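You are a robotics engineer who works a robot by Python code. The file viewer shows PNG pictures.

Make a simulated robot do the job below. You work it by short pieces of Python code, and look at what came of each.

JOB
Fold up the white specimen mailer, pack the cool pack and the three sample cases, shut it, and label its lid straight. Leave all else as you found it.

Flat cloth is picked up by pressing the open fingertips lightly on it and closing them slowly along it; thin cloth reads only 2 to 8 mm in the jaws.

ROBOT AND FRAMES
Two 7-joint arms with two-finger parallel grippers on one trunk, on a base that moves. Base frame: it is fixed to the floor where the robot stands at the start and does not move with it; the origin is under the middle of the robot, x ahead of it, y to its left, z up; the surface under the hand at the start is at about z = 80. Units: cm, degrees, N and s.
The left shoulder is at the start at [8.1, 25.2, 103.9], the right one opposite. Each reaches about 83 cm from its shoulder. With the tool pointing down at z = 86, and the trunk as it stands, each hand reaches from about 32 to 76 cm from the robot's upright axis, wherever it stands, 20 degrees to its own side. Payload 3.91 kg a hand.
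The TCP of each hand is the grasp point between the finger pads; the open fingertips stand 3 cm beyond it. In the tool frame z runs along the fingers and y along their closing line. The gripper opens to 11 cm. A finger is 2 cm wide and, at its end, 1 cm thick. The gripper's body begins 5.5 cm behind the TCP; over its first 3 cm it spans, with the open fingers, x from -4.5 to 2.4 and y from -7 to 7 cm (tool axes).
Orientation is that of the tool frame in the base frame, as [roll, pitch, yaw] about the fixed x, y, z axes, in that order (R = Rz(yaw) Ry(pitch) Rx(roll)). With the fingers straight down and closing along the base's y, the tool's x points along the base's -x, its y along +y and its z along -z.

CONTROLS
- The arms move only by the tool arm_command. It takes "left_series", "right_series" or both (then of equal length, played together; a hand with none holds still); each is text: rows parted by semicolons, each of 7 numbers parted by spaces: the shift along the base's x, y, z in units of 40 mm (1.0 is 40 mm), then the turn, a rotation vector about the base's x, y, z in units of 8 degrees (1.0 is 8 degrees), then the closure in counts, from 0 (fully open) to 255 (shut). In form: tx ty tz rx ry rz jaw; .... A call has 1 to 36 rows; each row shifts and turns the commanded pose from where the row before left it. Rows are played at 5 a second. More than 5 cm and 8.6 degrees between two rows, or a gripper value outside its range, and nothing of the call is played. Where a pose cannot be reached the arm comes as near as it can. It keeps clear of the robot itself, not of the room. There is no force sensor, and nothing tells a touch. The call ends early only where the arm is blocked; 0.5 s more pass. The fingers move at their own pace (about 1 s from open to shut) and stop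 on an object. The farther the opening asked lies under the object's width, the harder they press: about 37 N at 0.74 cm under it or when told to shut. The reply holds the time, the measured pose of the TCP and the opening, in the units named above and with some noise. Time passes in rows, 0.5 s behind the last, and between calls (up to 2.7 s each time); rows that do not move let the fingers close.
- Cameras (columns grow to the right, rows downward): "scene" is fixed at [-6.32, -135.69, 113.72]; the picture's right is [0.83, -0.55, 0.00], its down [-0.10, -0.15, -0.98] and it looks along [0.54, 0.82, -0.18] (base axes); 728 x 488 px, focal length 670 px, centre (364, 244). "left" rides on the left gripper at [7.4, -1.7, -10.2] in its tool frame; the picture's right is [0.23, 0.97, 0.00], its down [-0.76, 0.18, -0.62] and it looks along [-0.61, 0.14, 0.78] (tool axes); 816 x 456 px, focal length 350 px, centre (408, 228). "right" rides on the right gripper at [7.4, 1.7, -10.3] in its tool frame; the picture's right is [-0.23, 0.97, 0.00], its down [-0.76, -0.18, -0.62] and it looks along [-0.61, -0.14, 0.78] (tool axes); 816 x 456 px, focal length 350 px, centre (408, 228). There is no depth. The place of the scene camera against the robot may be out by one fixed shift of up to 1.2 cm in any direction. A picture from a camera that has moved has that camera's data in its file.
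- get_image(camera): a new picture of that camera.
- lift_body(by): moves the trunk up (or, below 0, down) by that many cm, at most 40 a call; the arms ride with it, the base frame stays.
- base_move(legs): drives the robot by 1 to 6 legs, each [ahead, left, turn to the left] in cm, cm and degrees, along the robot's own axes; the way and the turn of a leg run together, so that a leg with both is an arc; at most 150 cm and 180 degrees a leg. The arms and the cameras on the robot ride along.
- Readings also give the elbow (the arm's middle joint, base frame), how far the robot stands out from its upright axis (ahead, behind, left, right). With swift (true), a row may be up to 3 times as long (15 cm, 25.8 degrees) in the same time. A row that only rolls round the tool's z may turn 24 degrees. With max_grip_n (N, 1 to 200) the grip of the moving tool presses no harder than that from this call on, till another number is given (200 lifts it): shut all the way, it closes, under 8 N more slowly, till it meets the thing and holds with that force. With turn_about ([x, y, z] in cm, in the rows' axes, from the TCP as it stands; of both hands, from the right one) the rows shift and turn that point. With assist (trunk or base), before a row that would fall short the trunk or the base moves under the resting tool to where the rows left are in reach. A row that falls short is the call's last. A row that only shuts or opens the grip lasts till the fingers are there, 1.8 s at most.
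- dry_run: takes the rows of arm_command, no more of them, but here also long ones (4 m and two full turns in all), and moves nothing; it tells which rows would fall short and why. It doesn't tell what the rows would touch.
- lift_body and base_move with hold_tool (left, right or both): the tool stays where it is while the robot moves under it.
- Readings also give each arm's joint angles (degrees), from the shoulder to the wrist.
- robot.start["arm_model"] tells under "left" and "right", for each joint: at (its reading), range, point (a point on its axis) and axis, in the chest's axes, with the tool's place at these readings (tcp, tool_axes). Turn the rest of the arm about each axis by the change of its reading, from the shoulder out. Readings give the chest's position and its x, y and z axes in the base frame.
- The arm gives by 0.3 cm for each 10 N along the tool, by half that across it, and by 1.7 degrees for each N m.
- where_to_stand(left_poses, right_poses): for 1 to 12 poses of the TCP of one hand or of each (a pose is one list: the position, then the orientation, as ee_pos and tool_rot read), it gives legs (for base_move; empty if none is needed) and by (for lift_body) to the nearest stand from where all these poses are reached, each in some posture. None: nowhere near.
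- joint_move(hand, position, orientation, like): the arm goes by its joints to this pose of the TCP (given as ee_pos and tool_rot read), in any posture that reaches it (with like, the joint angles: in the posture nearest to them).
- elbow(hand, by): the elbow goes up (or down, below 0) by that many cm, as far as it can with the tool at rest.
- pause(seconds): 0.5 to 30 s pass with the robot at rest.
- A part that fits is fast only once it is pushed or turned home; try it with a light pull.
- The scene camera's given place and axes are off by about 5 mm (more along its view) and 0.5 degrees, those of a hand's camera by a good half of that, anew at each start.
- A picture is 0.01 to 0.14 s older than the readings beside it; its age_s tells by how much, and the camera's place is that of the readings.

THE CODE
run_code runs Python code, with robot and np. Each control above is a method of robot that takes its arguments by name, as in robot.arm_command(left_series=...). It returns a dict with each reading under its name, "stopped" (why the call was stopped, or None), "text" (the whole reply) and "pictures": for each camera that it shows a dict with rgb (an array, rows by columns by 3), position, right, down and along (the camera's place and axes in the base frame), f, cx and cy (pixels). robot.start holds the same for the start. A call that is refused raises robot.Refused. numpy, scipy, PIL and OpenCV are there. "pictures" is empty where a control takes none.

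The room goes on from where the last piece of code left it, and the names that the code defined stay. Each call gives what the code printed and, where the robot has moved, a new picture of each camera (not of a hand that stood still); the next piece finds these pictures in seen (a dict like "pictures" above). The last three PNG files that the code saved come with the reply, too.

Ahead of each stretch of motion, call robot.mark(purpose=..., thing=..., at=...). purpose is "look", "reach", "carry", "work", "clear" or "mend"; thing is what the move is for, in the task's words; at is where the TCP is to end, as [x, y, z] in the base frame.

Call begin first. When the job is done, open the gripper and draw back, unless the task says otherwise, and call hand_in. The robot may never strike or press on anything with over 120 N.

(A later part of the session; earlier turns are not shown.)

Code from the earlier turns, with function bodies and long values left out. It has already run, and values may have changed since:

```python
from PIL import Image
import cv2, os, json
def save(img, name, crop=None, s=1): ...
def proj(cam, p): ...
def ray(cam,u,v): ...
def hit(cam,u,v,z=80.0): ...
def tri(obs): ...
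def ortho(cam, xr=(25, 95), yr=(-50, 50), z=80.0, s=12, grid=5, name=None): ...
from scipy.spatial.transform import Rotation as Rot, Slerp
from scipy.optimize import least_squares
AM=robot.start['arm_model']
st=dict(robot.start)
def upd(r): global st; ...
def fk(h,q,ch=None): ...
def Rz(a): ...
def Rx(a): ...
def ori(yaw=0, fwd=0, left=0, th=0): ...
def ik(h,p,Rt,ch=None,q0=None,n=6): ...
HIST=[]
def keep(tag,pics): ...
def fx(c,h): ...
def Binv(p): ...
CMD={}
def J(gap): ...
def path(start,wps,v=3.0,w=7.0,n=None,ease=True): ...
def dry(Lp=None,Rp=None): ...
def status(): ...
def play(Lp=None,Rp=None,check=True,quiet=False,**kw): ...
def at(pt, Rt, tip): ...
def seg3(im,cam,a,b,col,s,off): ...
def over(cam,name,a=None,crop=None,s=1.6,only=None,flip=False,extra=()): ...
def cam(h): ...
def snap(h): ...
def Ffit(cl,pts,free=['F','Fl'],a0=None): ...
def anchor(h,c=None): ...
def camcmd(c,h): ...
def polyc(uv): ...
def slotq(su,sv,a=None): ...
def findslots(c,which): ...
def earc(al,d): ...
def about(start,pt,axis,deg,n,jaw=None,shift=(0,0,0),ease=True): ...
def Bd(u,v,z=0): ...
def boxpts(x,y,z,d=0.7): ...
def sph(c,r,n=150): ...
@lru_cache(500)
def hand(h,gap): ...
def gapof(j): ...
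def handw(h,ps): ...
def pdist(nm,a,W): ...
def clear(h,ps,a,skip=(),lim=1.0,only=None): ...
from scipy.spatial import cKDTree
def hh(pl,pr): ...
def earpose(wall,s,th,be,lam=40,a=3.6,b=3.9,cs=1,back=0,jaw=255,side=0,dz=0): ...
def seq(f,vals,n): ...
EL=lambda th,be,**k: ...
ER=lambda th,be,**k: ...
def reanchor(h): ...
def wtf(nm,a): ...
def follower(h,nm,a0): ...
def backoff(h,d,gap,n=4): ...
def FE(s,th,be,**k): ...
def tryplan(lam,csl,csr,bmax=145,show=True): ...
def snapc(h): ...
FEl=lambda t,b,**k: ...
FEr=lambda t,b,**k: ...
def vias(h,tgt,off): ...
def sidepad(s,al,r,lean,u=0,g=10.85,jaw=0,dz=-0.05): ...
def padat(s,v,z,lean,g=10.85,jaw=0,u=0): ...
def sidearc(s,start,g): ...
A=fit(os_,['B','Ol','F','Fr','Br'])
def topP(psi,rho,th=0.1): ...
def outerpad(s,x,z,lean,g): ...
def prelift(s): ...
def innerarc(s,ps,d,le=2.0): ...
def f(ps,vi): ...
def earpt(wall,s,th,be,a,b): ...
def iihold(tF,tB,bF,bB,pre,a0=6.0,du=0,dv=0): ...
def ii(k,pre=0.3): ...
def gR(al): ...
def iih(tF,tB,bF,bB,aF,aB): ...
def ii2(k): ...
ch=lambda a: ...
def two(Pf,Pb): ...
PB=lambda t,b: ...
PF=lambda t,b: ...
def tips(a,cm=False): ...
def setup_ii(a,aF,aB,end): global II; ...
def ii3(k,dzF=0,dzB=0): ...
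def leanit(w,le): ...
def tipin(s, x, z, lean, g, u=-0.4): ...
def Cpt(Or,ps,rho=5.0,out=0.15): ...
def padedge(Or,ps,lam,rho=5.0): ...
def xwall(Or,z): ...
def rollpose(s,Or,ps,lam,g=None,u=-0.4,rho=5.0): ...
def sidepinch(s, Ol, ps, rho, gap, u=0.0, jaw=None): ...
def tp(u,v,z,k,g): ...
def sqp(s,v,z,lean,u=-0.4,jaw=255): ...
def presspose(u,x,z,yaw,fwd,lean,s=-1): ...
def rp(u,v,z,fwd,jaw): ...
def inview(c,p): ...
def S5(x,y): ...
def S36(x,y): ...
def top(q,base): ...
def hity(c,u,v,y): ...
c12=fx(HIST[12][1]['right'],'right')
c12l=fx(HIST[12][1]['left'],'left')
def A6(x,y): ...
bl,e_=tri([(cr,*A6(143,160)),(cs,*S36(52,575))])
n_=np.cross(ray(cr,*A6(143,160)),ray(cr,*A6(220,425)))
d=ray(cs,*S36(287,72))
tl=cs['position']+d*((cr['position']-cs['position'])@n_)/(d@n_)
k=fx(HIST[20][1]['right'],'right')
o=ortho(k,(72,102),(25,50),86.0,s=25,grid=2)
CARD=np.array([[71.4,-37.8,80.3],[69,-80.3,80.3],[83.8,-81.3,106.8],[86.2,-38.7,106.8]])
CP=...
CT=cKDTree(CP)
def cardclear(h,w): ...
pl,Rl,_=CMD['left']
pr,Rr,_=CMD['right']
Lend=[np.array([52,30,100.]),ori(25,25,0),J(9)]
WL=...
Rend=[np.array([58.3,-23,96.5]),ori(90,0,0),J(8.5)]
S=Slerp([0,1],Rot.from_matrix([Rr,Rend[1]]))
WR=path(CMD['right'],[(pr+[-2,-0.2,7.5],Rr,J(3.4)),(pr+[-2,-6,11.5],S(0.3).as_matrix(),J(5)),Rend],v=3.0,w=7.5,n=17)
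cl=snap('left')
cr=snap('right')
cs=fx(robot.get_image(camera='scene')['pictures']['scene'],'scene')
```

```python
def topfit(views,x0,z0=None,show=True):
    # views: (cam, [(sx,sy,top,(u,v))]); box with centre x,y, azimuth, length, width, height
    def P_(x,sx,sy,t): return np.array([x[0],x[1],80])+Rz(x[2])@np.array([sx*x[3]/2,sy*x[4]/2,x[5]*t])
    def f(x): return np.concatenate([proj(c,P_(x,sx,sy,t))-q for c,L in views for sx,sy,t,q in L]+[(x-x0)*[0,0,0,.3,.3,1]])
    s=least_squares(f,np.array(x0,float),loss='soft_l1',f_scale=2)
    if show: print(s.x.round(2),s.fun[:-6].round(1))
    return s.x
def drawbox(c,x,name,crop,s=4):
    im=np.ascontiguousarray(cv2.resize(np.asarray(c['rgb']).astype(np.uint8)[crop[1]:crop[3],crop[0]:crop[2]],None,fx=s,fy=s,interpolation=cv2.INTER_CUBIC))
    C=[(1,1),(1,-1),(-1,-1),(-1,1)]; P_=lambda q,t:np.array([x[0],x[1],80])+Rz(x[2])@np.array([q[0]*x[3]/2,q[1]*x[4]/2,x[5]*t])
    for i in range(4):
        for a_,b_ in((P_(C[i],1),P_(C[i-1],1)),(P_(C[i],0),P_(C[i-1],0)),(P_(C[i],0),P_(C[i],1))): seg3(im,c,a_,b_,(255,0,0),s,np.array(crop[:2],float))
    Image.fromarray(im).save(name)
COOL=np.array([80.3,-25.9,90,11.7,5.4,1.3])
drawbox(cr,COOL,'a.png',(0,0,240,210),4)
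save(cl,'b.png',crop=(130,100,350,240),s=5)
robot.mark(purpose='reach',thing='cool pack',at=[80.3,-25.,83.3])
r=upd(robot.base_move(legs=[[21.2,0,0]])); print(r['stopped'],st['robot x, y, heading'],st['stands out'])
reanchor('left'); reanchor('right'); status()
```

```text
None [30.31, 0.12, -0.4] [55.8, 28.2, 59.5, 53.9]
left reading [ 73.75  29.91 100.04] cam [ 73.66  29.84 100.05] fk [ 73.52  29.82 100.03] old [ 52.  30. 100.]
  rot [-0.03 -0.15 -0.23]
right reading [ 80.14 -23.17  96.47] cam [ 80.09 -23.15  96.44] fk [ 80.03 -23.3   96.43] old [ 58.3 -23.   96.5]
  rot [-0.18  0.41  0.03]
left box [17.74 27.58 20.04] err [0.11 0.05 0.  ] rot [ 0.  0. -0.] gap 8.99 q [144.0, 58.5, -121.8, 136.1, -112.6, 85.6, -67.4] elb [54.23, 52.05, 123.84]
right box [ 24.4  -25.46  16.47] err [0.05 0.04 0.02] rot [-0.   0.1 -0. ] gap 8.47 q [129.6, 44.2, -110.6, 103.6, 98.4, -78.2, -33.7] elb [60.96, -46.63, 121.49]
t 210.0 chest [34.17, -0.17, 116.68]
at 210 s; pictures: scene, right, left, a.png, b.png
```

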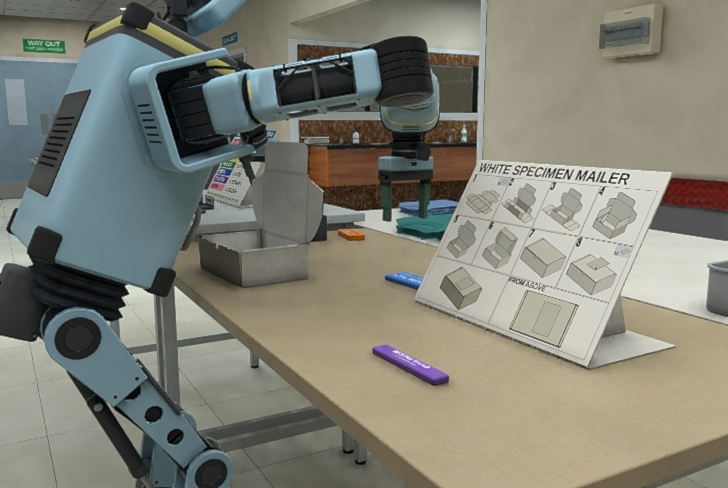

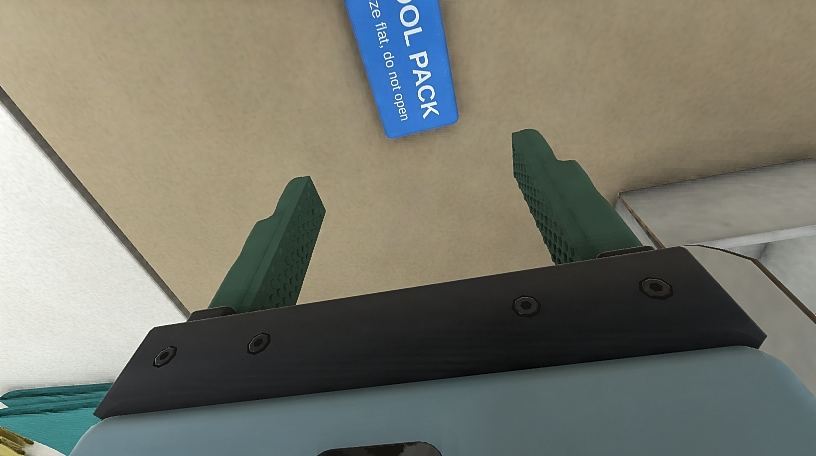

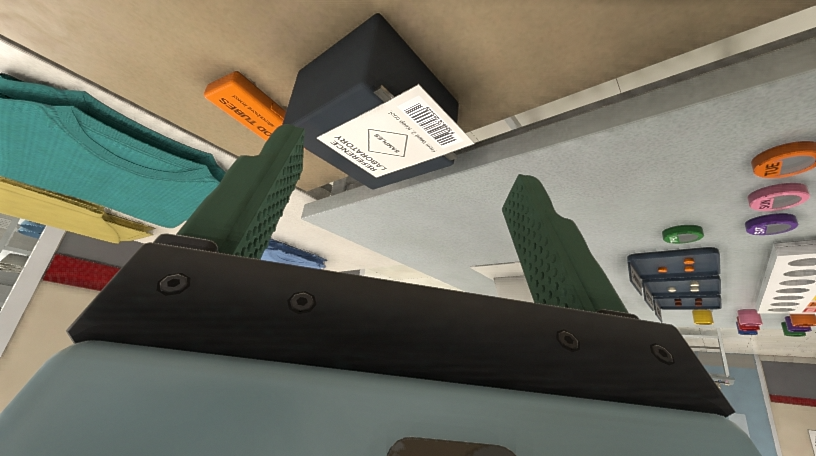

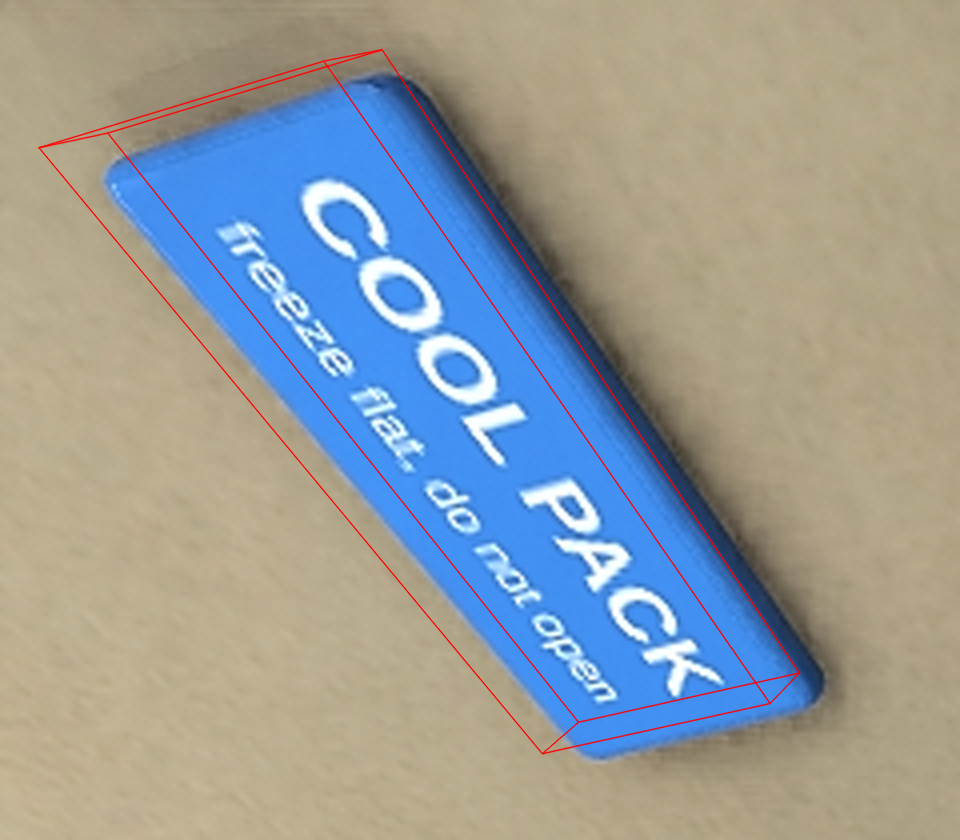

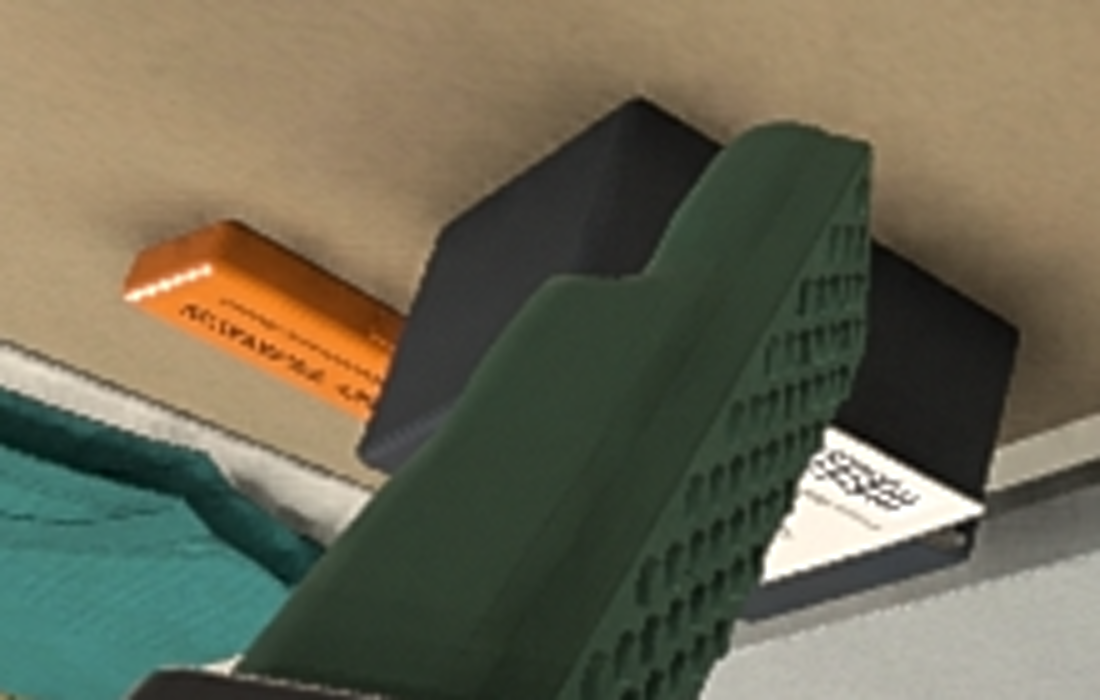

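```python
cr0,cl0=cr,cl; cr=snap('right'); cl=snap('left'); CLAB=[cl0,cl]
# azimuth 90: sx=+1 is the left end, sy=+1 is the near side
COOL=topfit([(cr0,[(-1,-1,1,(24.5,40.5)),(1,-1,1,(146.5,191.5)),(1,1,0,(209,173)),(-1,1,0,(102,15.5))]),(cr,[(1,-1,1,(387.5,139.5)),(1,1,1,(459,124))])],COOL)
drawbox(cr,COOL,'a.png',(320,0,500,160),5); drawbox(cr0,COOL,'b.png',(0,0,240,210),4)
save(cl,'c.png',crop=(190,0,500,200),s=4)
```

```text
[ 79.96 -25.44  91.07  11.96   5.63   0.71] [-0.6  0.1  1.2 -1.8 -0.2 -1.2  0.7 -0.1 -0.1  1.6 -0.8  0.3]
at 210 s; pictures: a.png, b.png, c.png
```

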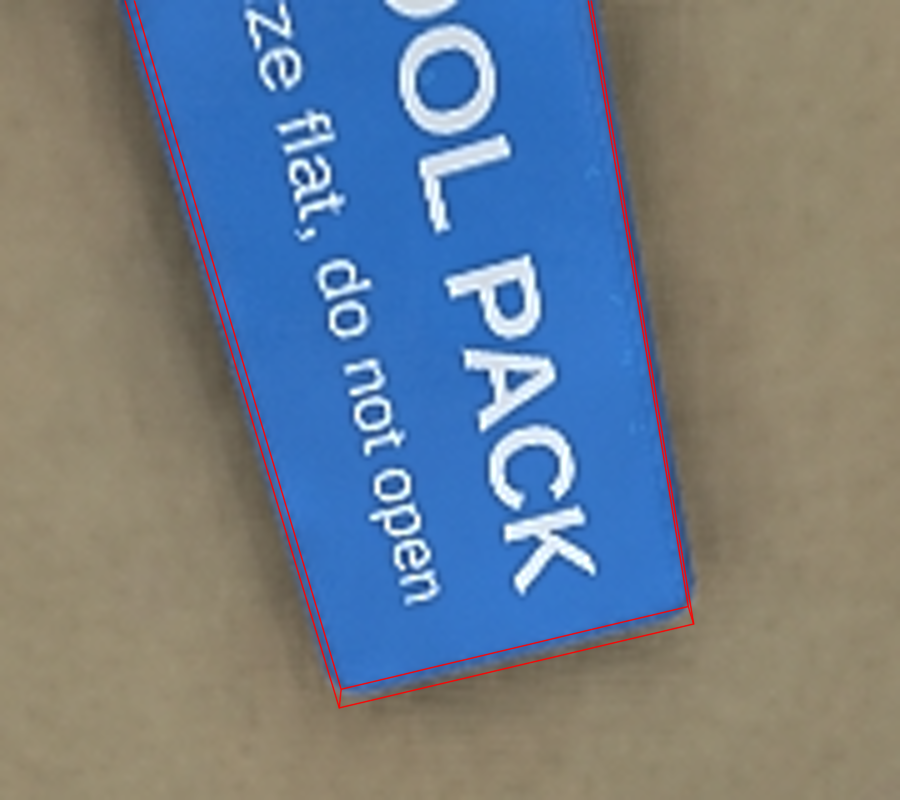

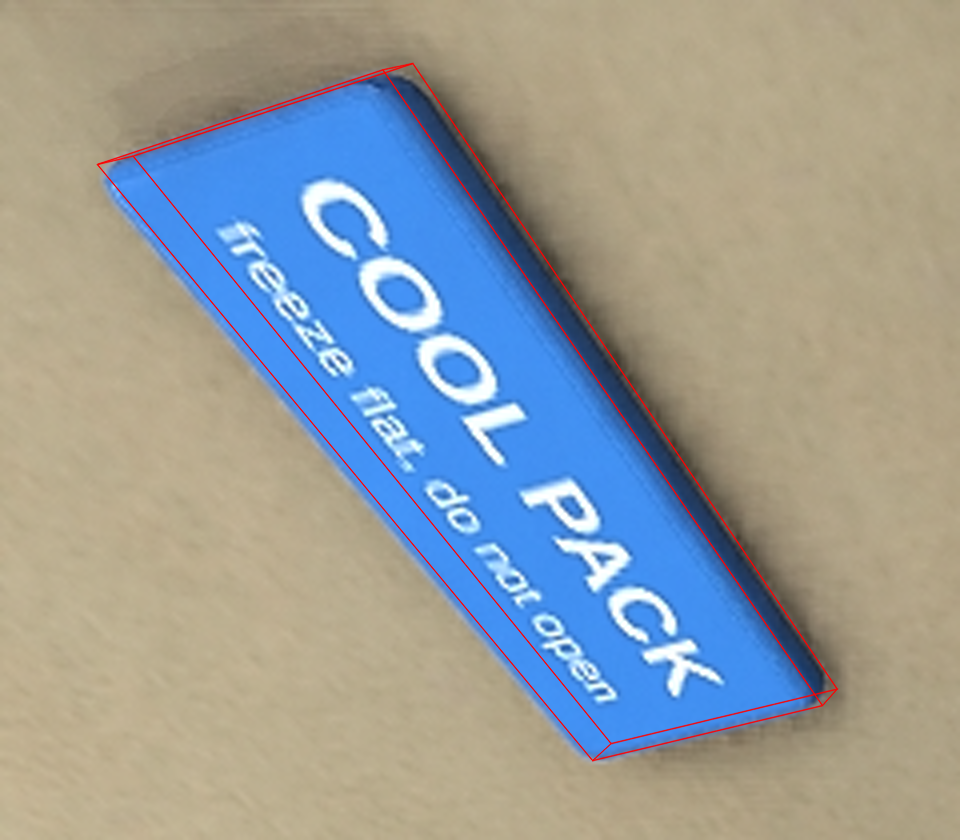

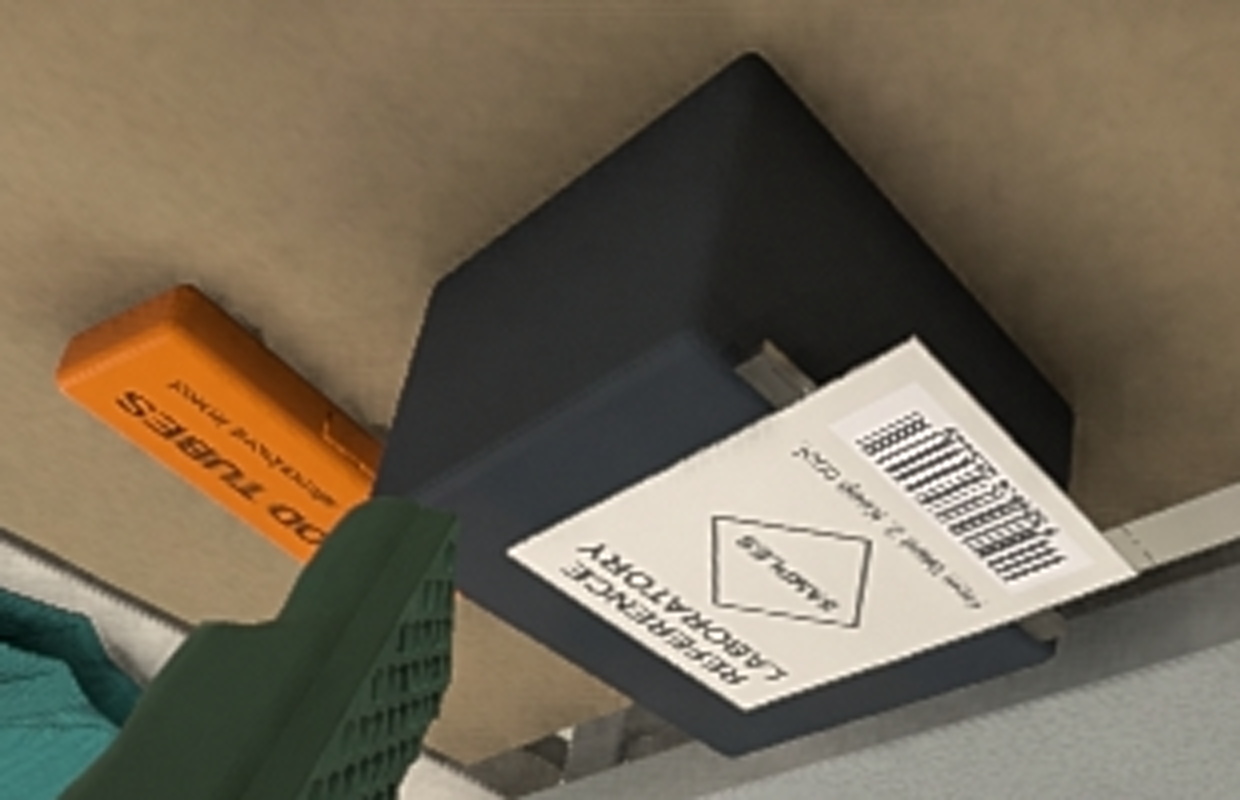

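```python
def Z4(x,y): return (190+x/4-0.375,y/4-0.375)
def Z5(x,y): return (130+x/5-0.4,100+y/5-0.4)
ORG=topfit([(cl,[(-1,1,0,Z4(188,280)),(-1,-1,1,Z4(53,388)),(-1,1,1,Z4(170,323)),(-1,-1,0,Z4(72,335))]),(cl0,[(-1,1,0,Z5(228,216)),(-1,-1,1,Z5(120,300)),(-1,1,1,Z5(212,265)),(-1,-1,0,Z5(138,250))]),
  (cs,[(-1,1,0,S5(298,252)),(-1,-1,0,S5(375,248)),(1,1,0,S5(241,223)),(1,1,1,S5(240,200))])],[102,32.3,76,11,4.7,1.8])
drawbox(cl,ORG,'a.png',(190,40,330,170),6)
def hori(az,pitch,lean): return Rz(az)@Rx(lean)@ori(0,pitch,0)   # lean>0: fingers point to the left of the azimuth
def armpts(h,q):
    _,_,P_=fk(h,q); return P_
def armclear(h,q):
    P_=armpts(h,q); e,w=P_[3],P_[5]
    return round(float(CT.query(np.linspace(e,w,30))[0].min()),1),e.round(1),w.round(1)
print(armclear('right',st['right_joint angles']),armpts('right',st['right_joint angles']).round(1))
GRN=np.array([101.3,-43.5,-20,9.5,3.2,1.3])
for pitch in(30,35,40):
  for lean in(-25,-35,-45):
    Rt=hori(GRN[2],pitch,lean); g=5.0
    pt=np.array([GRN[0],GRN[1],80.8])+Rz(GRN[2])@np.array([-1.0,-GRN[4]/2-1.0,0])
    w=[at(pt,Rt,[0,-g/2,3]),Rt,J(g)]
    q,e_=ik('right',w[0],w[1],q0=[130,30,-100,50,60,-50,90]); W_=w[0]-19*Rt[:,2]
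    print(pitch,lean,'wrist',W_.round(1),'dist',np.linalg.norm(W_-armpts('right',q)[1]).round(1),'err',round(e_,2),q.round(),armclear('right',q)[:2],cardclear('right',w),'low',round(min(v[:,2].min() for v in handw('right',w).values()),1))
```

```text
[101.7   31.51  75.31  10.6    4.91   1.56] [ 0.2  0.4 -0.1 -0.7 -0.   1.8  0.1  1.  -0.   0.  -0.7 -0.9 -0.9 -0.4
 -0.2  0.1 -1.3  1.  -0.9  0.9 -0.6  1.2 -0.4  0.8]
(17.6, array([ 61. , -46.7, 121.5]), array([ 80.2, -23.2, 115.4])) [[ 35.9 -18.4 115.8]
 [ 35.9 -25.4 115.8]
 [ 42.8 -32.4 117.7]
 [ 61.  -46.7 121.5]
 [ 68.8 -40.2 119.8]
 [ 80.2 -23.2 115.4]
 [ 80.1 -23.3 109.9]]
30 -25 wrist [ 92.7 -32.1  97. ] dist 60.2 err 0.0 [ 108.   29. -118.   52.   62.  -60.   56.] (3.9, array([ 65.9, -39.1, 110.8])) {'f+': 20.3, 'f-': 17.3, 'body': 11.8, 'cam': 10.9, 'wrist': 5.5} low 77.9
30 -35 wrist [ 93.6 -29.6  95. ] dist 61.5 err 0.0 [ 105.   23. -120.   45.   59.  -66.   53.] (6.2, array([ 66.9, -35.9, 109.2])) {'f+': 21.2, 'f-': 17.8, 'body': 12.9, 'cam': 12.0, 'wrist': 8.3} low 77.1
30 -45 wrist [ 94.3 -27.5  92.5] dist 63.0 err 0.0 [ 101.   16. -121.   34.   55.  -70.   49.] (8.7, array([ 67.3, -32.1, 106.7])) {'f+': 22.0, 'f-': 18.3, 'body': 13.9, 'cam': 13.1, 'wrist': 11.1} low 76.4
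35 -25 wrist [ 91.  -32.   96.1] dist 58.9 err 0.0 [ 109.   30. -122.   58.   56.  -58.   64.] (3.8, array([ 65.5, -40.2, 111.4])) {'f+': 20.0, 'f-': 17.0, 'body': 11.2, 'cam': 10.6, 'wrist': 4.7} low 77.9
35 -35 wrist [ 91.8 -29.6  94.1] dist 60.2 err 0.0 [ 107.   25. -124.   52.   54.  -63.   61.] (5.8, array([ 66.5, -37.3, 110.1])) {'f+': 20.8, 'f-': 17.4, 'body': 12.4, 'cam': 11.6, 'wrist': 7.4} low 77.1
35 -45 wrist [ 92.6 -27.6  91.8] dist 61.6 err 0.0 [ 104.   19. -126.   44.   52.  -68.   57.] (7.8, array([ 67.1, -34.2, 108. ])) {'f+': 21.6, 'f-': 17.9, 'body': 13.2, 'cam': 12.5, 'wrist': 10.0} low 76.4
40 -25 wrist [ 89.4 -31.9  95. ] dist 57.8 err 0.0 [ 110.   32. -124.   63.   49.  -56.   71.] (3.7, array([ 65.1, -41.1, 111.7])) {'f+': 19.7, 'f-': 16.7, 'body': 10.6, 'cam': 10.5, 'wrist': 4.0} low 77.8
40 -35 wrist [ 90.2 -29.8  93.2] dist 59.0 err 0.0 [ 108.   27. -126.   57.   48.  -62.   68.] (5.5, array([ 66.2, -38.4, 110.5])) {'f+': 20.5, 'f-': 17.1, 'body': 11.9, 'cam': 11.3, 'wrist': 6.6} low 77.0
40 -45 wrist [ 90.9 -27.9  90.9] dist 60.4 err 0.0 [ 105.   22. -129.   51.   47.  -66.   64.] (7.2, array([ 66.9, -35.6, 108.8])) {'f+': 21.2, 'f-': 17.6, 'body': 12.7, 'cam': 12.0, 'wrist': 9.0} low 76.3
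at 210 s; pictures: a.png
```

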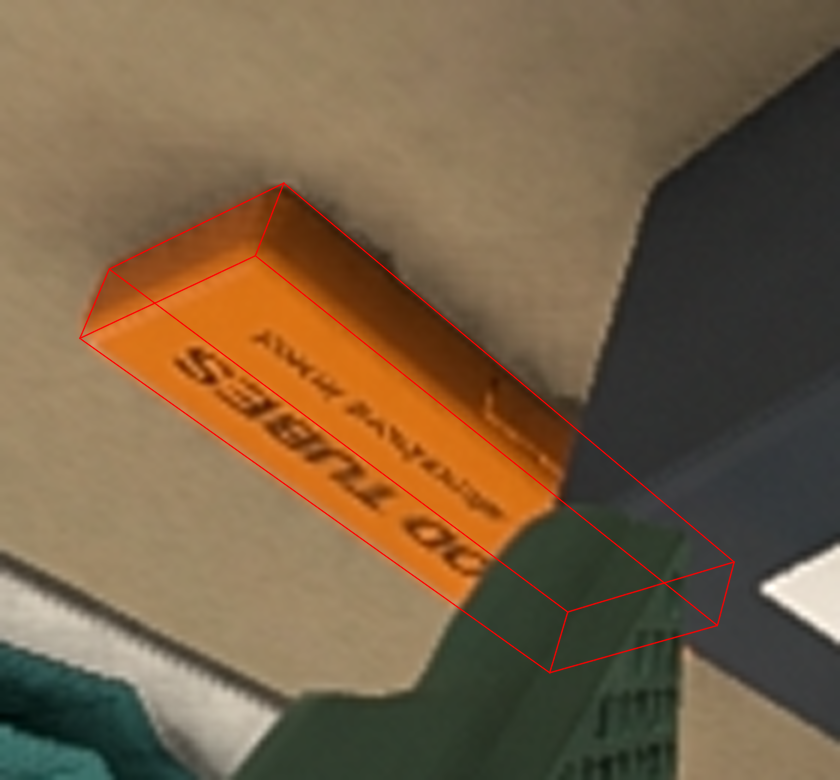

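```python
def ikq1(h,p,Rt,q1,q0):
    lo,hi=np.array(AM[h]['range']).T
    def f(x):
        a,b,_=fk(h,np.r_[q1,x]); return np.r_[a-p,np.degrees(Rot.from_matrix(b@Rt.T).as_rotvec())*0.5]
    s=least_squares(f,np.clip(q0[1:],lo[1:]+1,hi[1:]-1),bounds=(lo[1:],hi[1:]),max_nfev=60); return np.r_[q1,s.x],np.linalg.norm(s.fun)
def level(pt,az,pitch,g,flip=False):
    Rt=Rz(az)@ori(180 if flip else 0,pitch,0); sx=-1 if flip else 1
    return [at(pt,Rt,[sx*1.0,0,3]),Rt,J(g)]      # pt = lowest edge of the fingertips
for az,pitch,flip in((-55,48,1),(-60,50,1),(-65,50,1),(-65,45,0),(-60,55,1)):
    w=level([100.3,-43.1,80.2],az,pitch,9.5,flip); q=np.array([108,30,-120,55,60,-50,-80 if flip else 100.])
    print(az,pitch,flip,'wrist',(w[0]-19*w[1][:,2]).round(1),cardclear('right',w),{k:round(v[:,2].min()-80,1) for k,v in handw('right',w).items()})
    for q1 in(105,112,118,122,126):
        q,e_=ikq1('right',w[0],w[1],q1,q)
        if e_<0.2: print('    ',q.round(),armclear('right',q)[:2])
```

```text
-55 48 1 wrist [ 91.3 -30.3  95.7] {'f+': 14.9, 'f-': 22.8, 'body': 11.6, 'cam': 11.9, 'wrist': 6.1} {'f+': np.float64(0.2), 'f-': np.float64(0.2), 'body': np.float64(3.3), 'cam': np.float64(13.9), 'wrist': np.float64(8.9)}
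     [ 105.   30. -113.   57.   45.  -66.  -74.] (4.8, array([ 65.4, -39.7, 109.6]))
     [ 112.   26. -131.   57.   56.  -59.  -68.] (5.5, array([ 66.6, -38. , 112.5]))
-60 50 1 wrist [ 92.2 -29.1  95.1] {'f+': 14.9, 'f-': 23.3, 'body': 11.9, 'cam': 11.9, 'wrist': 7.7} {'f+': np.float64(0.2), 'f-': np.float64(0.2), 'body': np.float64(3.0), 'cam': np.float64(13.6), 'wrist': np.float64(8.3)}
     [ 105.   26. -116.   52.   47.  -68.  -70.] (6.0, array([ 66.2, -37.7, 109.3]))
     [ 112.   22. -135.   52.   61.  -61.  -65.] (6.9, array([ 67.4, -35.8, 112.2]))
-65 50 1 wrist [ 93.4 -28.4  95.1] {'f+': 15.0, 'f-': 23.8, 'body': 12.3, 'cam': 12.1, 'wrist': 8.9} {'f+': np.float64(0.2), 'f-': np.float64(0.2), 'body': np.float64(3.0), 'cam': np.float64(13.6), 'wrist': np.float64(8.3)}
     [ 105.   22. -118.   46.   52.  -69.  -69.] (7.0, array([ 66.9, -35.7, 109.1]))
     [ 112.   17. -142.   46.   71.  -61.  -64.] (8.1, array([ 68.1, -33.3, 112. ]))
-65 45 0 wrist [ 94.  -29.6  96.5] {'f+': 23.8, 'f-': 15.1, 'body': 12.3, 'cam': 18.2, 'wrist': 8.1} {'f+': np.float64(0.2), 'f-': np.float64(0.2), 'body': np.float64(5.2), 'cam': np.float64(3.0), 'wrist': np.float64(9.7)}
     [ 105.   24. -114.   45.   55.  -68.  106.] (6.1, array([ 66.8, -36.3, 109.3]))
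     [ 112.   19. -138.   45.   74.  -60.  110.] (7.0, array([ 67.8, -34.3, 112.1]))
-60 55 1 wrist [ 91.6 -28.   93.6] {'f+': 14.9, 'f-': 23.3, 'body': 11.9, 'cam': 11.5, 'wrist': 8.5} {'f+': np.float64(0.2), 'f-': np.float64(0.2), 'body': np.float64(2.2), 'cam': np.float64(12.8), 'wrist': np.float64(6.8)}
     [ 105.   25. -119.   53.   43.  -70.  -65.] (6.8, array([ 66.5, -37. , 109.1]))
     [ 112.   19. -140.   53.   59.  -62.  -59.] (7.8, array([ 67.7, -34.7, 112.1]))
at 210 s; pictures: none, as the robot has not moved
```

```python
BLK=topfit([(cl,[(-1,-1,0,Z4(752,48)),(1,-1,0,Z4(435,285)),(-1,1,0,Z4(1075,410)),(1,-1,1,Z4(370,499)),(1,1,1,Z4(735,760))]),(cl0,[(-1,-1,0,Z5(638,95)),(1,-1,0,Z5(438,228)),(-1,1,0,Z5(1020,330)),(1,-1,1,Z5(355,462))])],[88,38,0,10,12,7.5])
lab=[tri([(cl,*Z4(1139,574)),(cl0,*Z5(985,510))])]; print(lab)
zl=lab[0][0][2]; LAB=np.array([hit(cl,*Z4(*q),zl) for q in[(915,336),(1139,574),(746,713),(505,552)]]); print(LAB.round(2),[np.linalg.norm(LAB[i]-LAB[i-1]).round(2) for i in range(4)])
BP=np.vstack([boxpts((-BLK[3]/2,BLK[3]/2),(-BLK[4]/2,BLK[4]/2),(0,BLK[5]),0.7)@Rz(BLK[2]).T+[BLK[0],BLK[1],80],[LAB[0]+a_*(LAB[1]-LAB[0])+b_*(LAB[3]-LAB[0]) for a_ in np.linspace(0,1,12) for b_ in np.linspace(0,1,16)]]); BT=cKDTree(BP)
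def blkclear(h,w): return {k:round(float(BT.query(v)[0].min()),1) for k,v in handw(h,w).items()}
oc=np.array([ORG[0],ORG[1],80.2])+Rz(ORG[2])@np.array([-0.8,0,0])
for az,pitch in((50,38),(55,40),(60,42),(60,36),(65,45)):
    w=level(oc,az,pitch,8.5); q,e_=ik('left',w[0],w[1],q0=[110,30,-120,60,-90,60,-60]); W_=w[0]-19*w[1][:,2]
    print(az,pitch,W_.round(1),np.linalg.norm(W_-armpts('left',q)[1]).round(1),round(e_,2),q.round(),blkclear('left',w),armpts('left',q)[3].round(1))
for az,pitch in((-68,55),(-72,58),(-66,60)):
    w=level([101,-43.4,80.2],az,pitch,9.5,1); q=np.array([108,30,-120,55,60,-50,-80.])
    print(az,pitch,'wrist',(w[0]-19*w[1][:,2]).round(1),{k:round(v[:,2].min()-80,1) for k,v in handw('right',w).items()})
    for q1 in(100,105,110):
        q,e_=ikq1('right',w[0],w[1],q1,q)
        print('    ',round(e_,2),q.round(),armclear('right',q)[:2])
```

```text
[88.04 37.34 -4.55 10.62 11.8   7.05] [ 0.2 -0.1  0.7 -0.2  0.   0.9 -1.2  6.2 -0.1 -1.7 -0.5 -0.6  0.7 -0.5
  0.1 -0.   0.2 -2. ]
[(array([79.70081221, 41.84996028, 87.38015951]), [0.07235040461728173, 0.04840035030745988])]
[[79.04 34.17 87.38]
 [79.7  41.84 87.38]
 [91.3  41.1  87.38]
 [90.59 33.33 87.38]] [np.float64(11.58), np.float64(7.69), np.float64(11.63), np.float64(7.8)]
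50 38 [93.3 21.  98.2] 60.0 0.0 [ 114.   16. -131.   53. -108.   59.  -76.] {'f+': 1.0, 'f-': 11.1, 'body': 1.0, 'cam': 10.2, 'wrist': 8.2} [ 68.7  31.8 113.4]
55 40 [93.8 19.8 97.7] 60.7 0.0 [ 113.   13. -132.   49. -107.   62.  -73.] {'f+': 1.4, 'f-': 11.5, 'body': 1.4, 'cam': 11.1, 'wrist': 8.8} [ 69.   30.2 112.7]
60 42 [94.5 18.6 97.2] 61.6 0.0 [ 111.   10. -132.   44. -106.   65.  -70.] {'f+': 1.8, 'f-': 11.9, 'body': 1.9, 'cam': 12.0, 'wrist': 9.4} [ 69.1  28.5 111.7]
60 36 [95.4 20.2 98.6] 62.0 0.0 [ 111.   12. -129.   42. -101.   64.  -77.] {'f+': 1.8, 'f-': 11.9, 'body': 1.9, 'cam': 11.5, 'wrist': 9.3} [ 69.   29.2 111.8]
65 45 [95.2 17.3 96.5] 62.7 0.0 [ 108.    6. -133.   36. -105.   69.  -69.] {'f+': 2.1, 'f-': 12.2, 'body': 2.5, 'cam': 12.9, 'wrist': 10.1} [ 69.   26.1 110.2]
-68 55 wrist [ 94.5 -27.2  93.6] {'f+': np.float64(0.2), 'f-': np.float64(0.2), 'body': np.float64(2.2), 'cam': np.float64(12.8), 'wrist': np.float64(6.8)}
     0.0 [ 100.   18. -111.   36.   43.  -72.  -70.] (8.5, array([ 67.1, -33. , 106.6]))
     0.0 [ 105.   15. -130.   36.   60.  -68.  -66.] (9.1, array([ 67.8, -31.9, 108.4]))
     0.44 [ 110.   12. -147.   40.   74.  -63.  -62.] (9.6, array([ 68.4, -31. , 110.7]))
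-72 58 wrist [ 95.4 -26.2  92.7] {'f+': np.float64(0.2), 'f-': np.float64(0.2), 'body': np.float64(1.7), 'cam': np.float64(12.2), 'wrist': np.float64(5.9)}
     0.0 [ 100.   10. -126.   24.   57.  -70.  -69.] (11.0, array([ 67.5, -28.7, 105.7]))
     0.34 [ 105.    8. -147.   29.   76.  -66.  -64.] (11.1, array([ 68.1, -28.6, 107.8]))
     1.57 [ 110.   12. -147.   40.   73.  -67.  -59.] (10.2, array([ 68.5, -30.6, 110.7]))
-66 60 wrist [ 93.5 -26.5  92.1] {'f+': np.float64(0.2), 'f-': np.float64(0.2), 'body': np.float64(1.4), 'cam': np.float64(11.8), 'wrist': np.float64(5.3)}
     0.0 [ 100.   18. -115.   39.   40.  -73.  -66.] (8.7, array([ 67. , -33.2, 106.4]))
     0.0 [ 105.   15. -133.   39.   55.  -68.  -61.] (9.5, array([ 67.8, -31.8, 108.3]))
     0.66 [ 110.   13. -147.   44.   66.  -65.  -56.] (9.8, array([ 68.4, -31.3, 110.7]))
at 210 s; pictures: none, as the robot has not moved
```

```python
preR=level([99.3,-39.3,85.0],-68,55,9.5,1)
Sr_=Slerp([0,1],Rot.from_matrix([CMD['right'][1],preR[1]]))
Rv=Sr_(0.5).as_matrix()
WR=path(CMD['right'],[(at([91.5,-28,90.5],Rv,[0,0,3]),Rv,J(9)),preR],v=3.0,w=7)
oc=np.array([ORG[0],ORG[1],80.2])+Rz(ORG[2])@np.array([-1.5,0,0])
preL=level(oc+[-1.2,-2.8,4.6],58,42,8.0)
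Sl_=Slerp([0,1],Rot.from_matrix([CMD['left'][1],preL[1]])); Lv=Sl_(0.6).as_matrix()
WL=path(CMD['left'],[(at([92,26.5,92.5],Lv,[0,0,3]),Lv,J(8.5)),preL],v=3.2,w=7,n=len(WR))
q=np.array(st['right_joint angles']); ql=np.array(st['left_joint angles'])
for w,l in zip(WR,WL):
    q,e_=ik('right',w[0],w[1],q0=q,n=1); ql,el=ik('left',l[0],l[1],q0=ql,n=1)
    print(w[0].round(1),min(cardclear('right',w).values()),armclear('right',q)[0],round(e_,1),'| L',l[0].round(1),min(blkclear('left',l).values()),clear('left',l,A,lim=3,skip=('table',)),armpts('left',ql)[3].round(0),round(el,1))
print(dry(WL,WR))
```

```text
[ 81.6 -23.3  96.1] 7.7 17.5 0.0 | L [75.3 29.1 99.9] 11.1 [] [ 56.  51. 124.] 0.0
[ 84.6 -23.9  95.4] 7.1 17.1 0.0 | L [78.6 27.8 99.4] 9.6 [] [ 58.  48. 125.] 0.0
[ 87.2 -24.8  94.7] 7.0 16.7 0.0 | L [81.8 26.7 98.6] 8.7 [] [ 61.  46. 124.] 0.0
[ 89.6 -25.8  93.8] 7.4 16.4 0.0 | L [84.8 25.8 97.5] 7.7 [] [ 63.  43. 124.] 0.0
[ 91.7 -27.   92.9] 8.1 16.1 0.0 | L [87.7 25.3 96.3] 6.7 [] [ 64.  41. 123.] 0.0
[ 93.6 -28.7  91.9] 8.5 15.5 0.0 | L [90.6 25.1 95. ] 5.5 [] [ 66.  39. 122.] 0.0
[ 95.3 -30.8  90.7] 8.8 14.6 0.0 | L [93.3 25.2 93.4] 4.1 [] [ 67.  37. 120.] 0.0
[ 96.8 -33.2  89.5] 9.2 13.5 0.0 | L [95.8 25.4 91.4] 2.3 [] [ 68.  35. 118.] 0.0
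[ 98.1 -36.1  88.2] 9.5 12.2 0.0 | L [98.3 25.9 89. ] 2.3 [] [ 69.  32. 116.] 0.0
[ 98.6 -37.6  87.5] 9.8 11.5 0.0 | L [99.5 26.2 87.7] 2.7 [] [ 69.  31. 114.] 0.0
every row is in reach
at 210 s; pictures: scene
```

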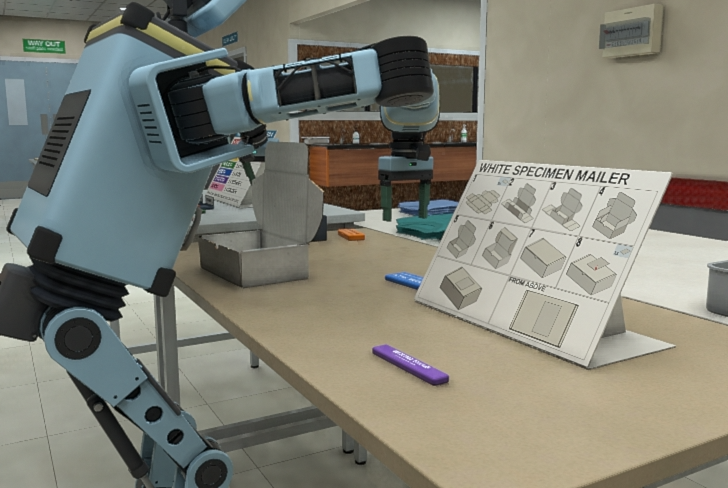

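```python
WL=path(CMD['left'],[(at([93,25,93.2],Lv,[0,0,3]),Lv,J(8.5)),preL],v=3.2,w=7,n=11)
WR=path(CMD['right'],[(at([91.5,-28,90.5],Rv,[0,0,3]),Rv,J(9)),preR],v=3.0,w=7,n=11)
robot.mark(purpose='reach',thing='green sample case',at=[100.,-41.,82.6])
play(WL,WR)
print(armclear('right',st['right_joint angles']))
cl1=cl; cr=snap('right'); cl=snap('left')
Image.fromarray(ortho(cr,(88,112),(-56,-32),81.2,s=30,grid=2)).save('a.png')
drawbox(cl,ORG,'b.png',(200,0,620,300),2.5)
```

```text
left box [43.27 24.08  7.49] err [-0.18  0.08 -0.21] rot [ 0.1  0.1 -0.2] gap 8.06 q [114.9, 14.7, -121.5, 57.7, -115.1, 75.2, -67.5] elb [69.22, 30.89, 114.5]
right box [ 42.84 -39.88   7.55] err [-0.09 -0.13  0.01] rot [ 0.1 -0.  -0. ] gap 9.39 q [112.0, 20.1, -123.7, 55.3, 54.1, -79.9, -61.0] elb [67.94, -34.64, 112.71]
t 212.7 chest [34.13, -0.15, 116.68]
(10.7, array([ 67.8, -34.6, 112.7]), array([ 92.7, -23.2,  98.5]))
at 213 s; pictures: scene, right, left, a.png, b.png
```

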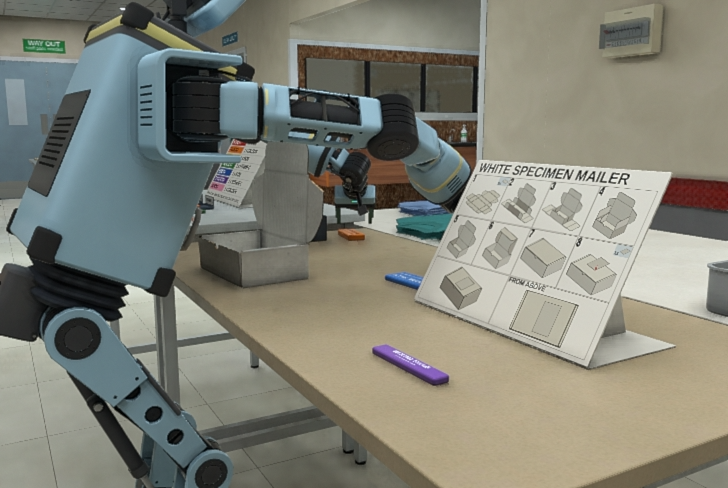

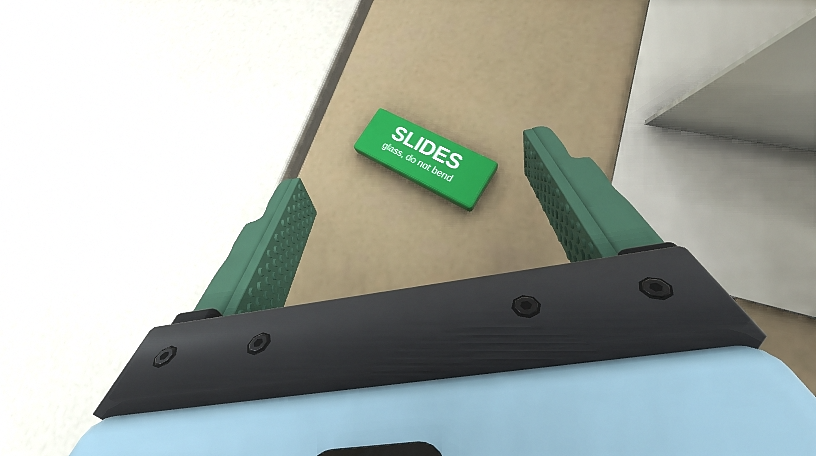

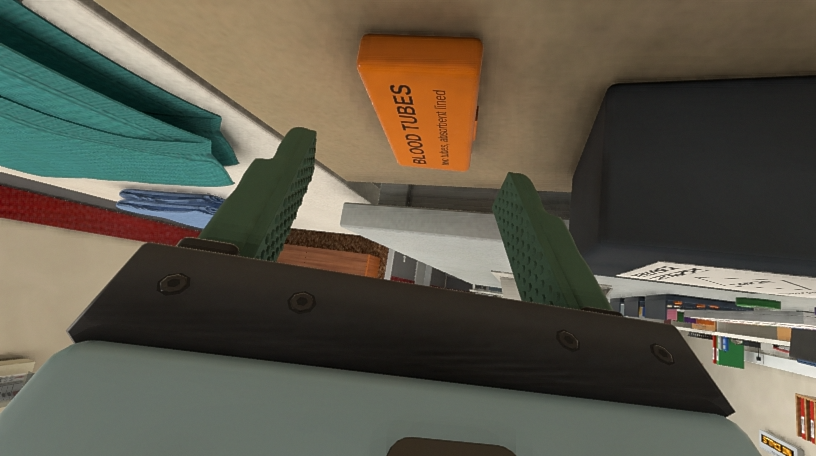

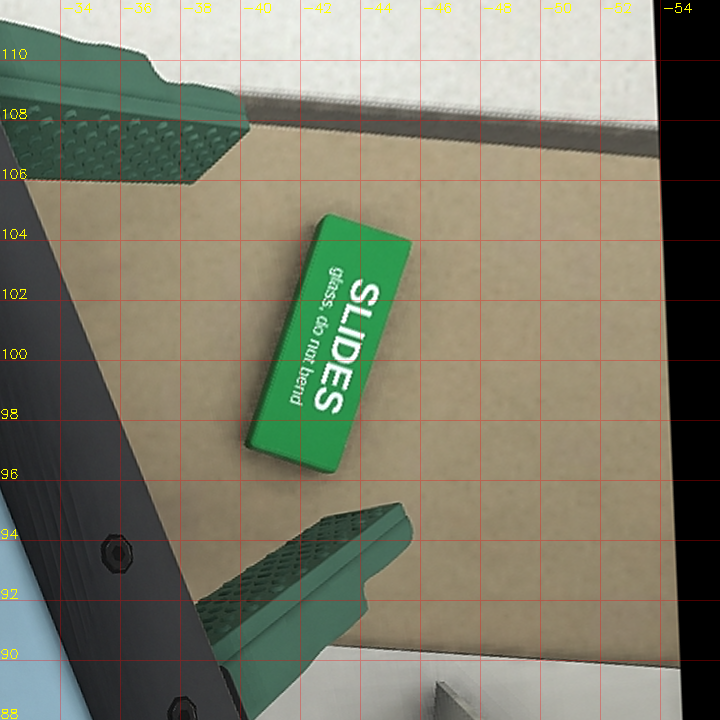

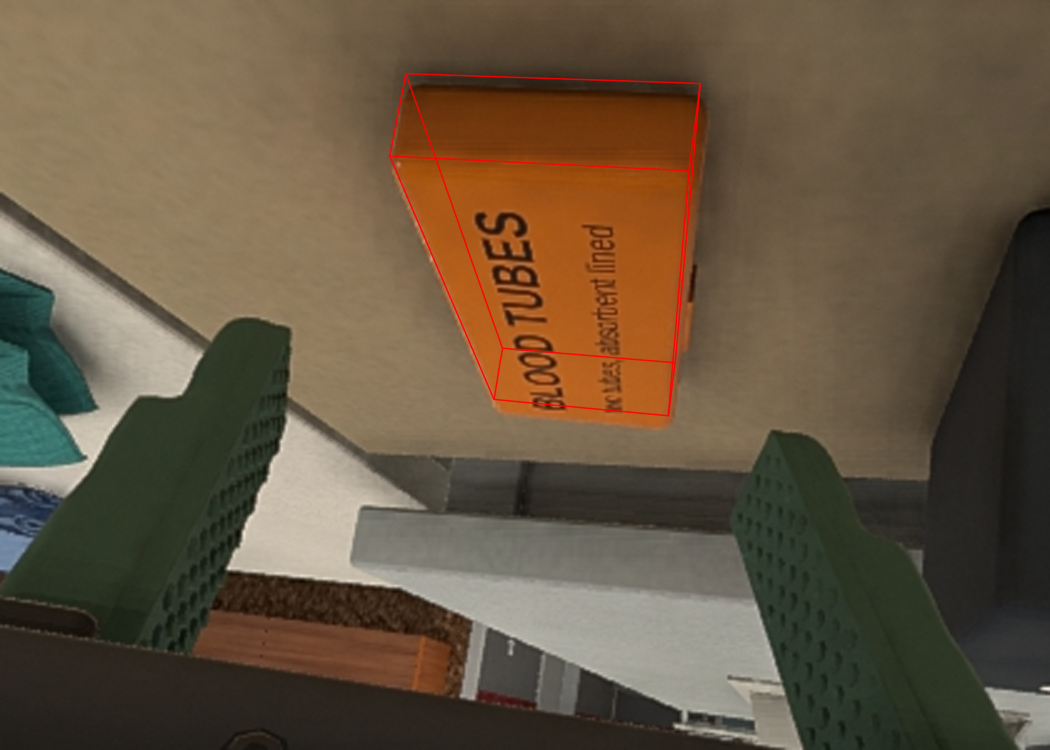

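```python
GRN=np.array([100.55,-43.0,-19,8.15,3.05,1.2]); ORG[:2]+=0.45*np.array([np.cos(1.31),np.sin(1.31)]); ORG[3]=11.4
im=np.ascontiguousarray(cv2.resize(np.asarray(cam('scene')['rgb']).astype(np.uint8)[60:260,330:560],None,fx=4.5,fy=4.5,interpolation=cv2.INTER_CUBIC))
P_=armpts('right',st['right_joint angles']); cs=cam('scene')
for t in(0,0.25,0.5,0.75,1):
    q=P_[3]+(P_[5]-P_[3])*t; uv=(proj(cs,q)-[330,60])*4.5; rad=6*670/((q-cs['position'])@cs['along'])*4.5
    cv2.circle(im,tuple(int(k) for k in uv),int(rad),(255,0,0),1)
Image.fromarray(im).save('s.png')
for az,pitch in((-68,55),(-71,57),(-74,58)):
    f_=Rz(az)@[1,0,0]; w=level(np.array([GRN[0],GRN[1],80.2])-0.1*f_,az,pitch,9.5,1)
    q,e_=ik('right',w[0],w[1],q0=st['right_joint angles'],n=1); print(az,q.round(),round(e_,2),armclear('right',q),dry(None,path(CMD['right'],[w],n=4)))
oc=np.array([ORG[0],ORG[1],80.25])+Rz(ORG[2])@np.array([-1.7,0,0]); gl=level(oc,60,41,7.8); print(oc,blkclear('left',gl),dry(path(CMD['left'],[gl],n=4),None))
```

```text
-68 [ 104.   17. -124.   40.   54.  -71.  -65.] 0.0 (8.9, array([ 67.5, -32.8, 108.3]), array([ 94. , -26.7,  93.6])) every row is in reach
-71 [ 102.   13. -124.   32.   54.  -72.  -66.] 0.0 (10.1, array([ 67.6, -30.8, 107. ]), array([ 94.7, -26. ,  93. ])) every row is in reach
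-74 [  99.    8. -123.   21.   56.  -72.  -69.] 0.0 (11.7, array([ 67.4, -27.9, 105.3]), array([ 95.5, -25.5,  92.7])) every row is in reach
[101.38599755  30.30273339  80.25      ] {'f+': 2.3, 'f-': 11.7, 'body': 2.5, 'cam': 12.3, 'wrist': 9.7} every row is in reach
at 213 s; pictures: scene, s.png
```

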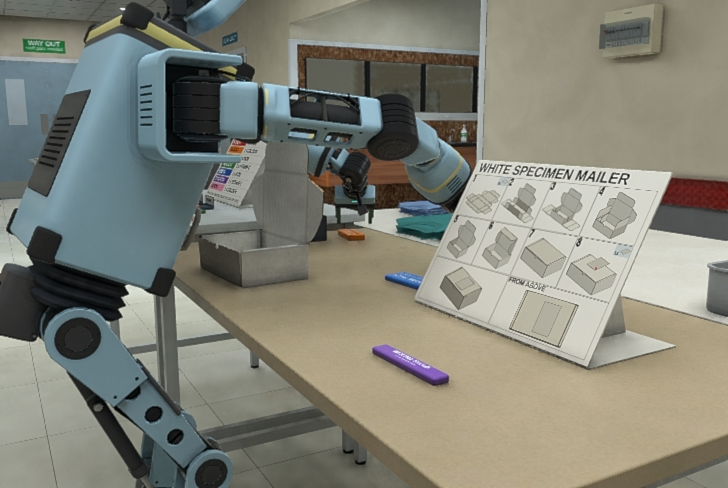

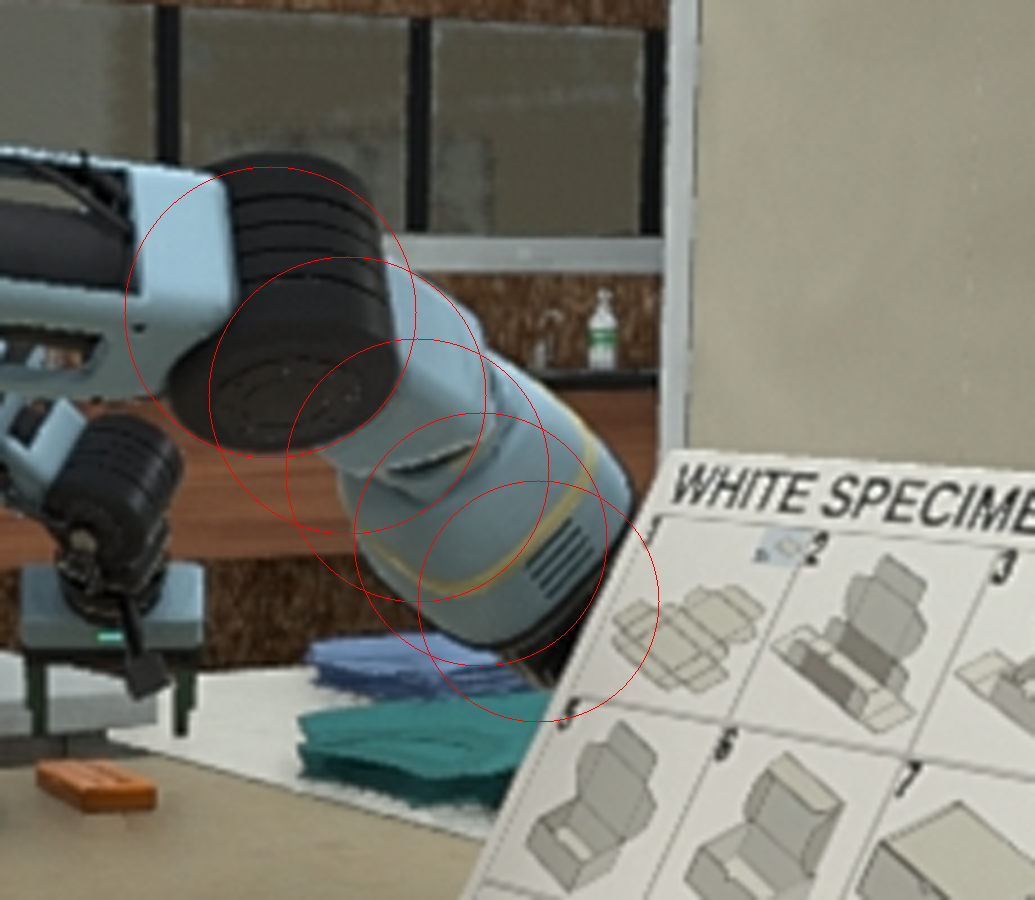

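```python
azG=-72.5; f_=Rz(azG)@[1,0,0]; GP=np.array([GRN[0],GRN[1],80.2])+0.15*f_
gr=level(GP,azG,57.5,9.5,1)
WR=path(CMD['right'],[level(GP+[-0.1,0.4,2.0],azG,57.5,9.5,1),gr],n=6)
WL=path(CMD['left'],[level(oc+[-0.1,-0.4,2.0],60,41,8.0),level(oc,60,41,8.0)],n=6)
robot.mark(purpose='reach',thing='green sample case',at=[float(x) for x in gr[0]])
play(WL,WR); print(armclear('right',st['right_joint angles']))
cr=snap('right'); cl=snap('left')
save(np.vstack([cr['rgb'][:300],cl['rgb'][:300]]),'a.png',s=1.5)
```

```text
left box [44.69 27.12  3.18] err [-0.08  0.06  0.01] rot [-0.   0.2 -0.3] gap 8.06 q [108.3, 12.5, -121.2, 44.8, -114.4, 69.6, -72.2] elb [68.71, 29.72, 110.55]
right box [ 44.4  -43.44   2.65] err [ 0.04 -0.01 -0.01] rot [ 0.1 -0.1  0.2] gap 9.39 q [100.8, 12.1, -122.5, 28.8, 53.7, -72.2, -67.1] elb [67.44, -30.05, 106.72]
t 214.4 chest [34.14, -0.16, 116.67]
(10.4, array([ 67.5, -30. , 106.4]), array([ 95. , -26. ,  92.8]))
at 214 s; pictures: scene, right, left, a.png
```

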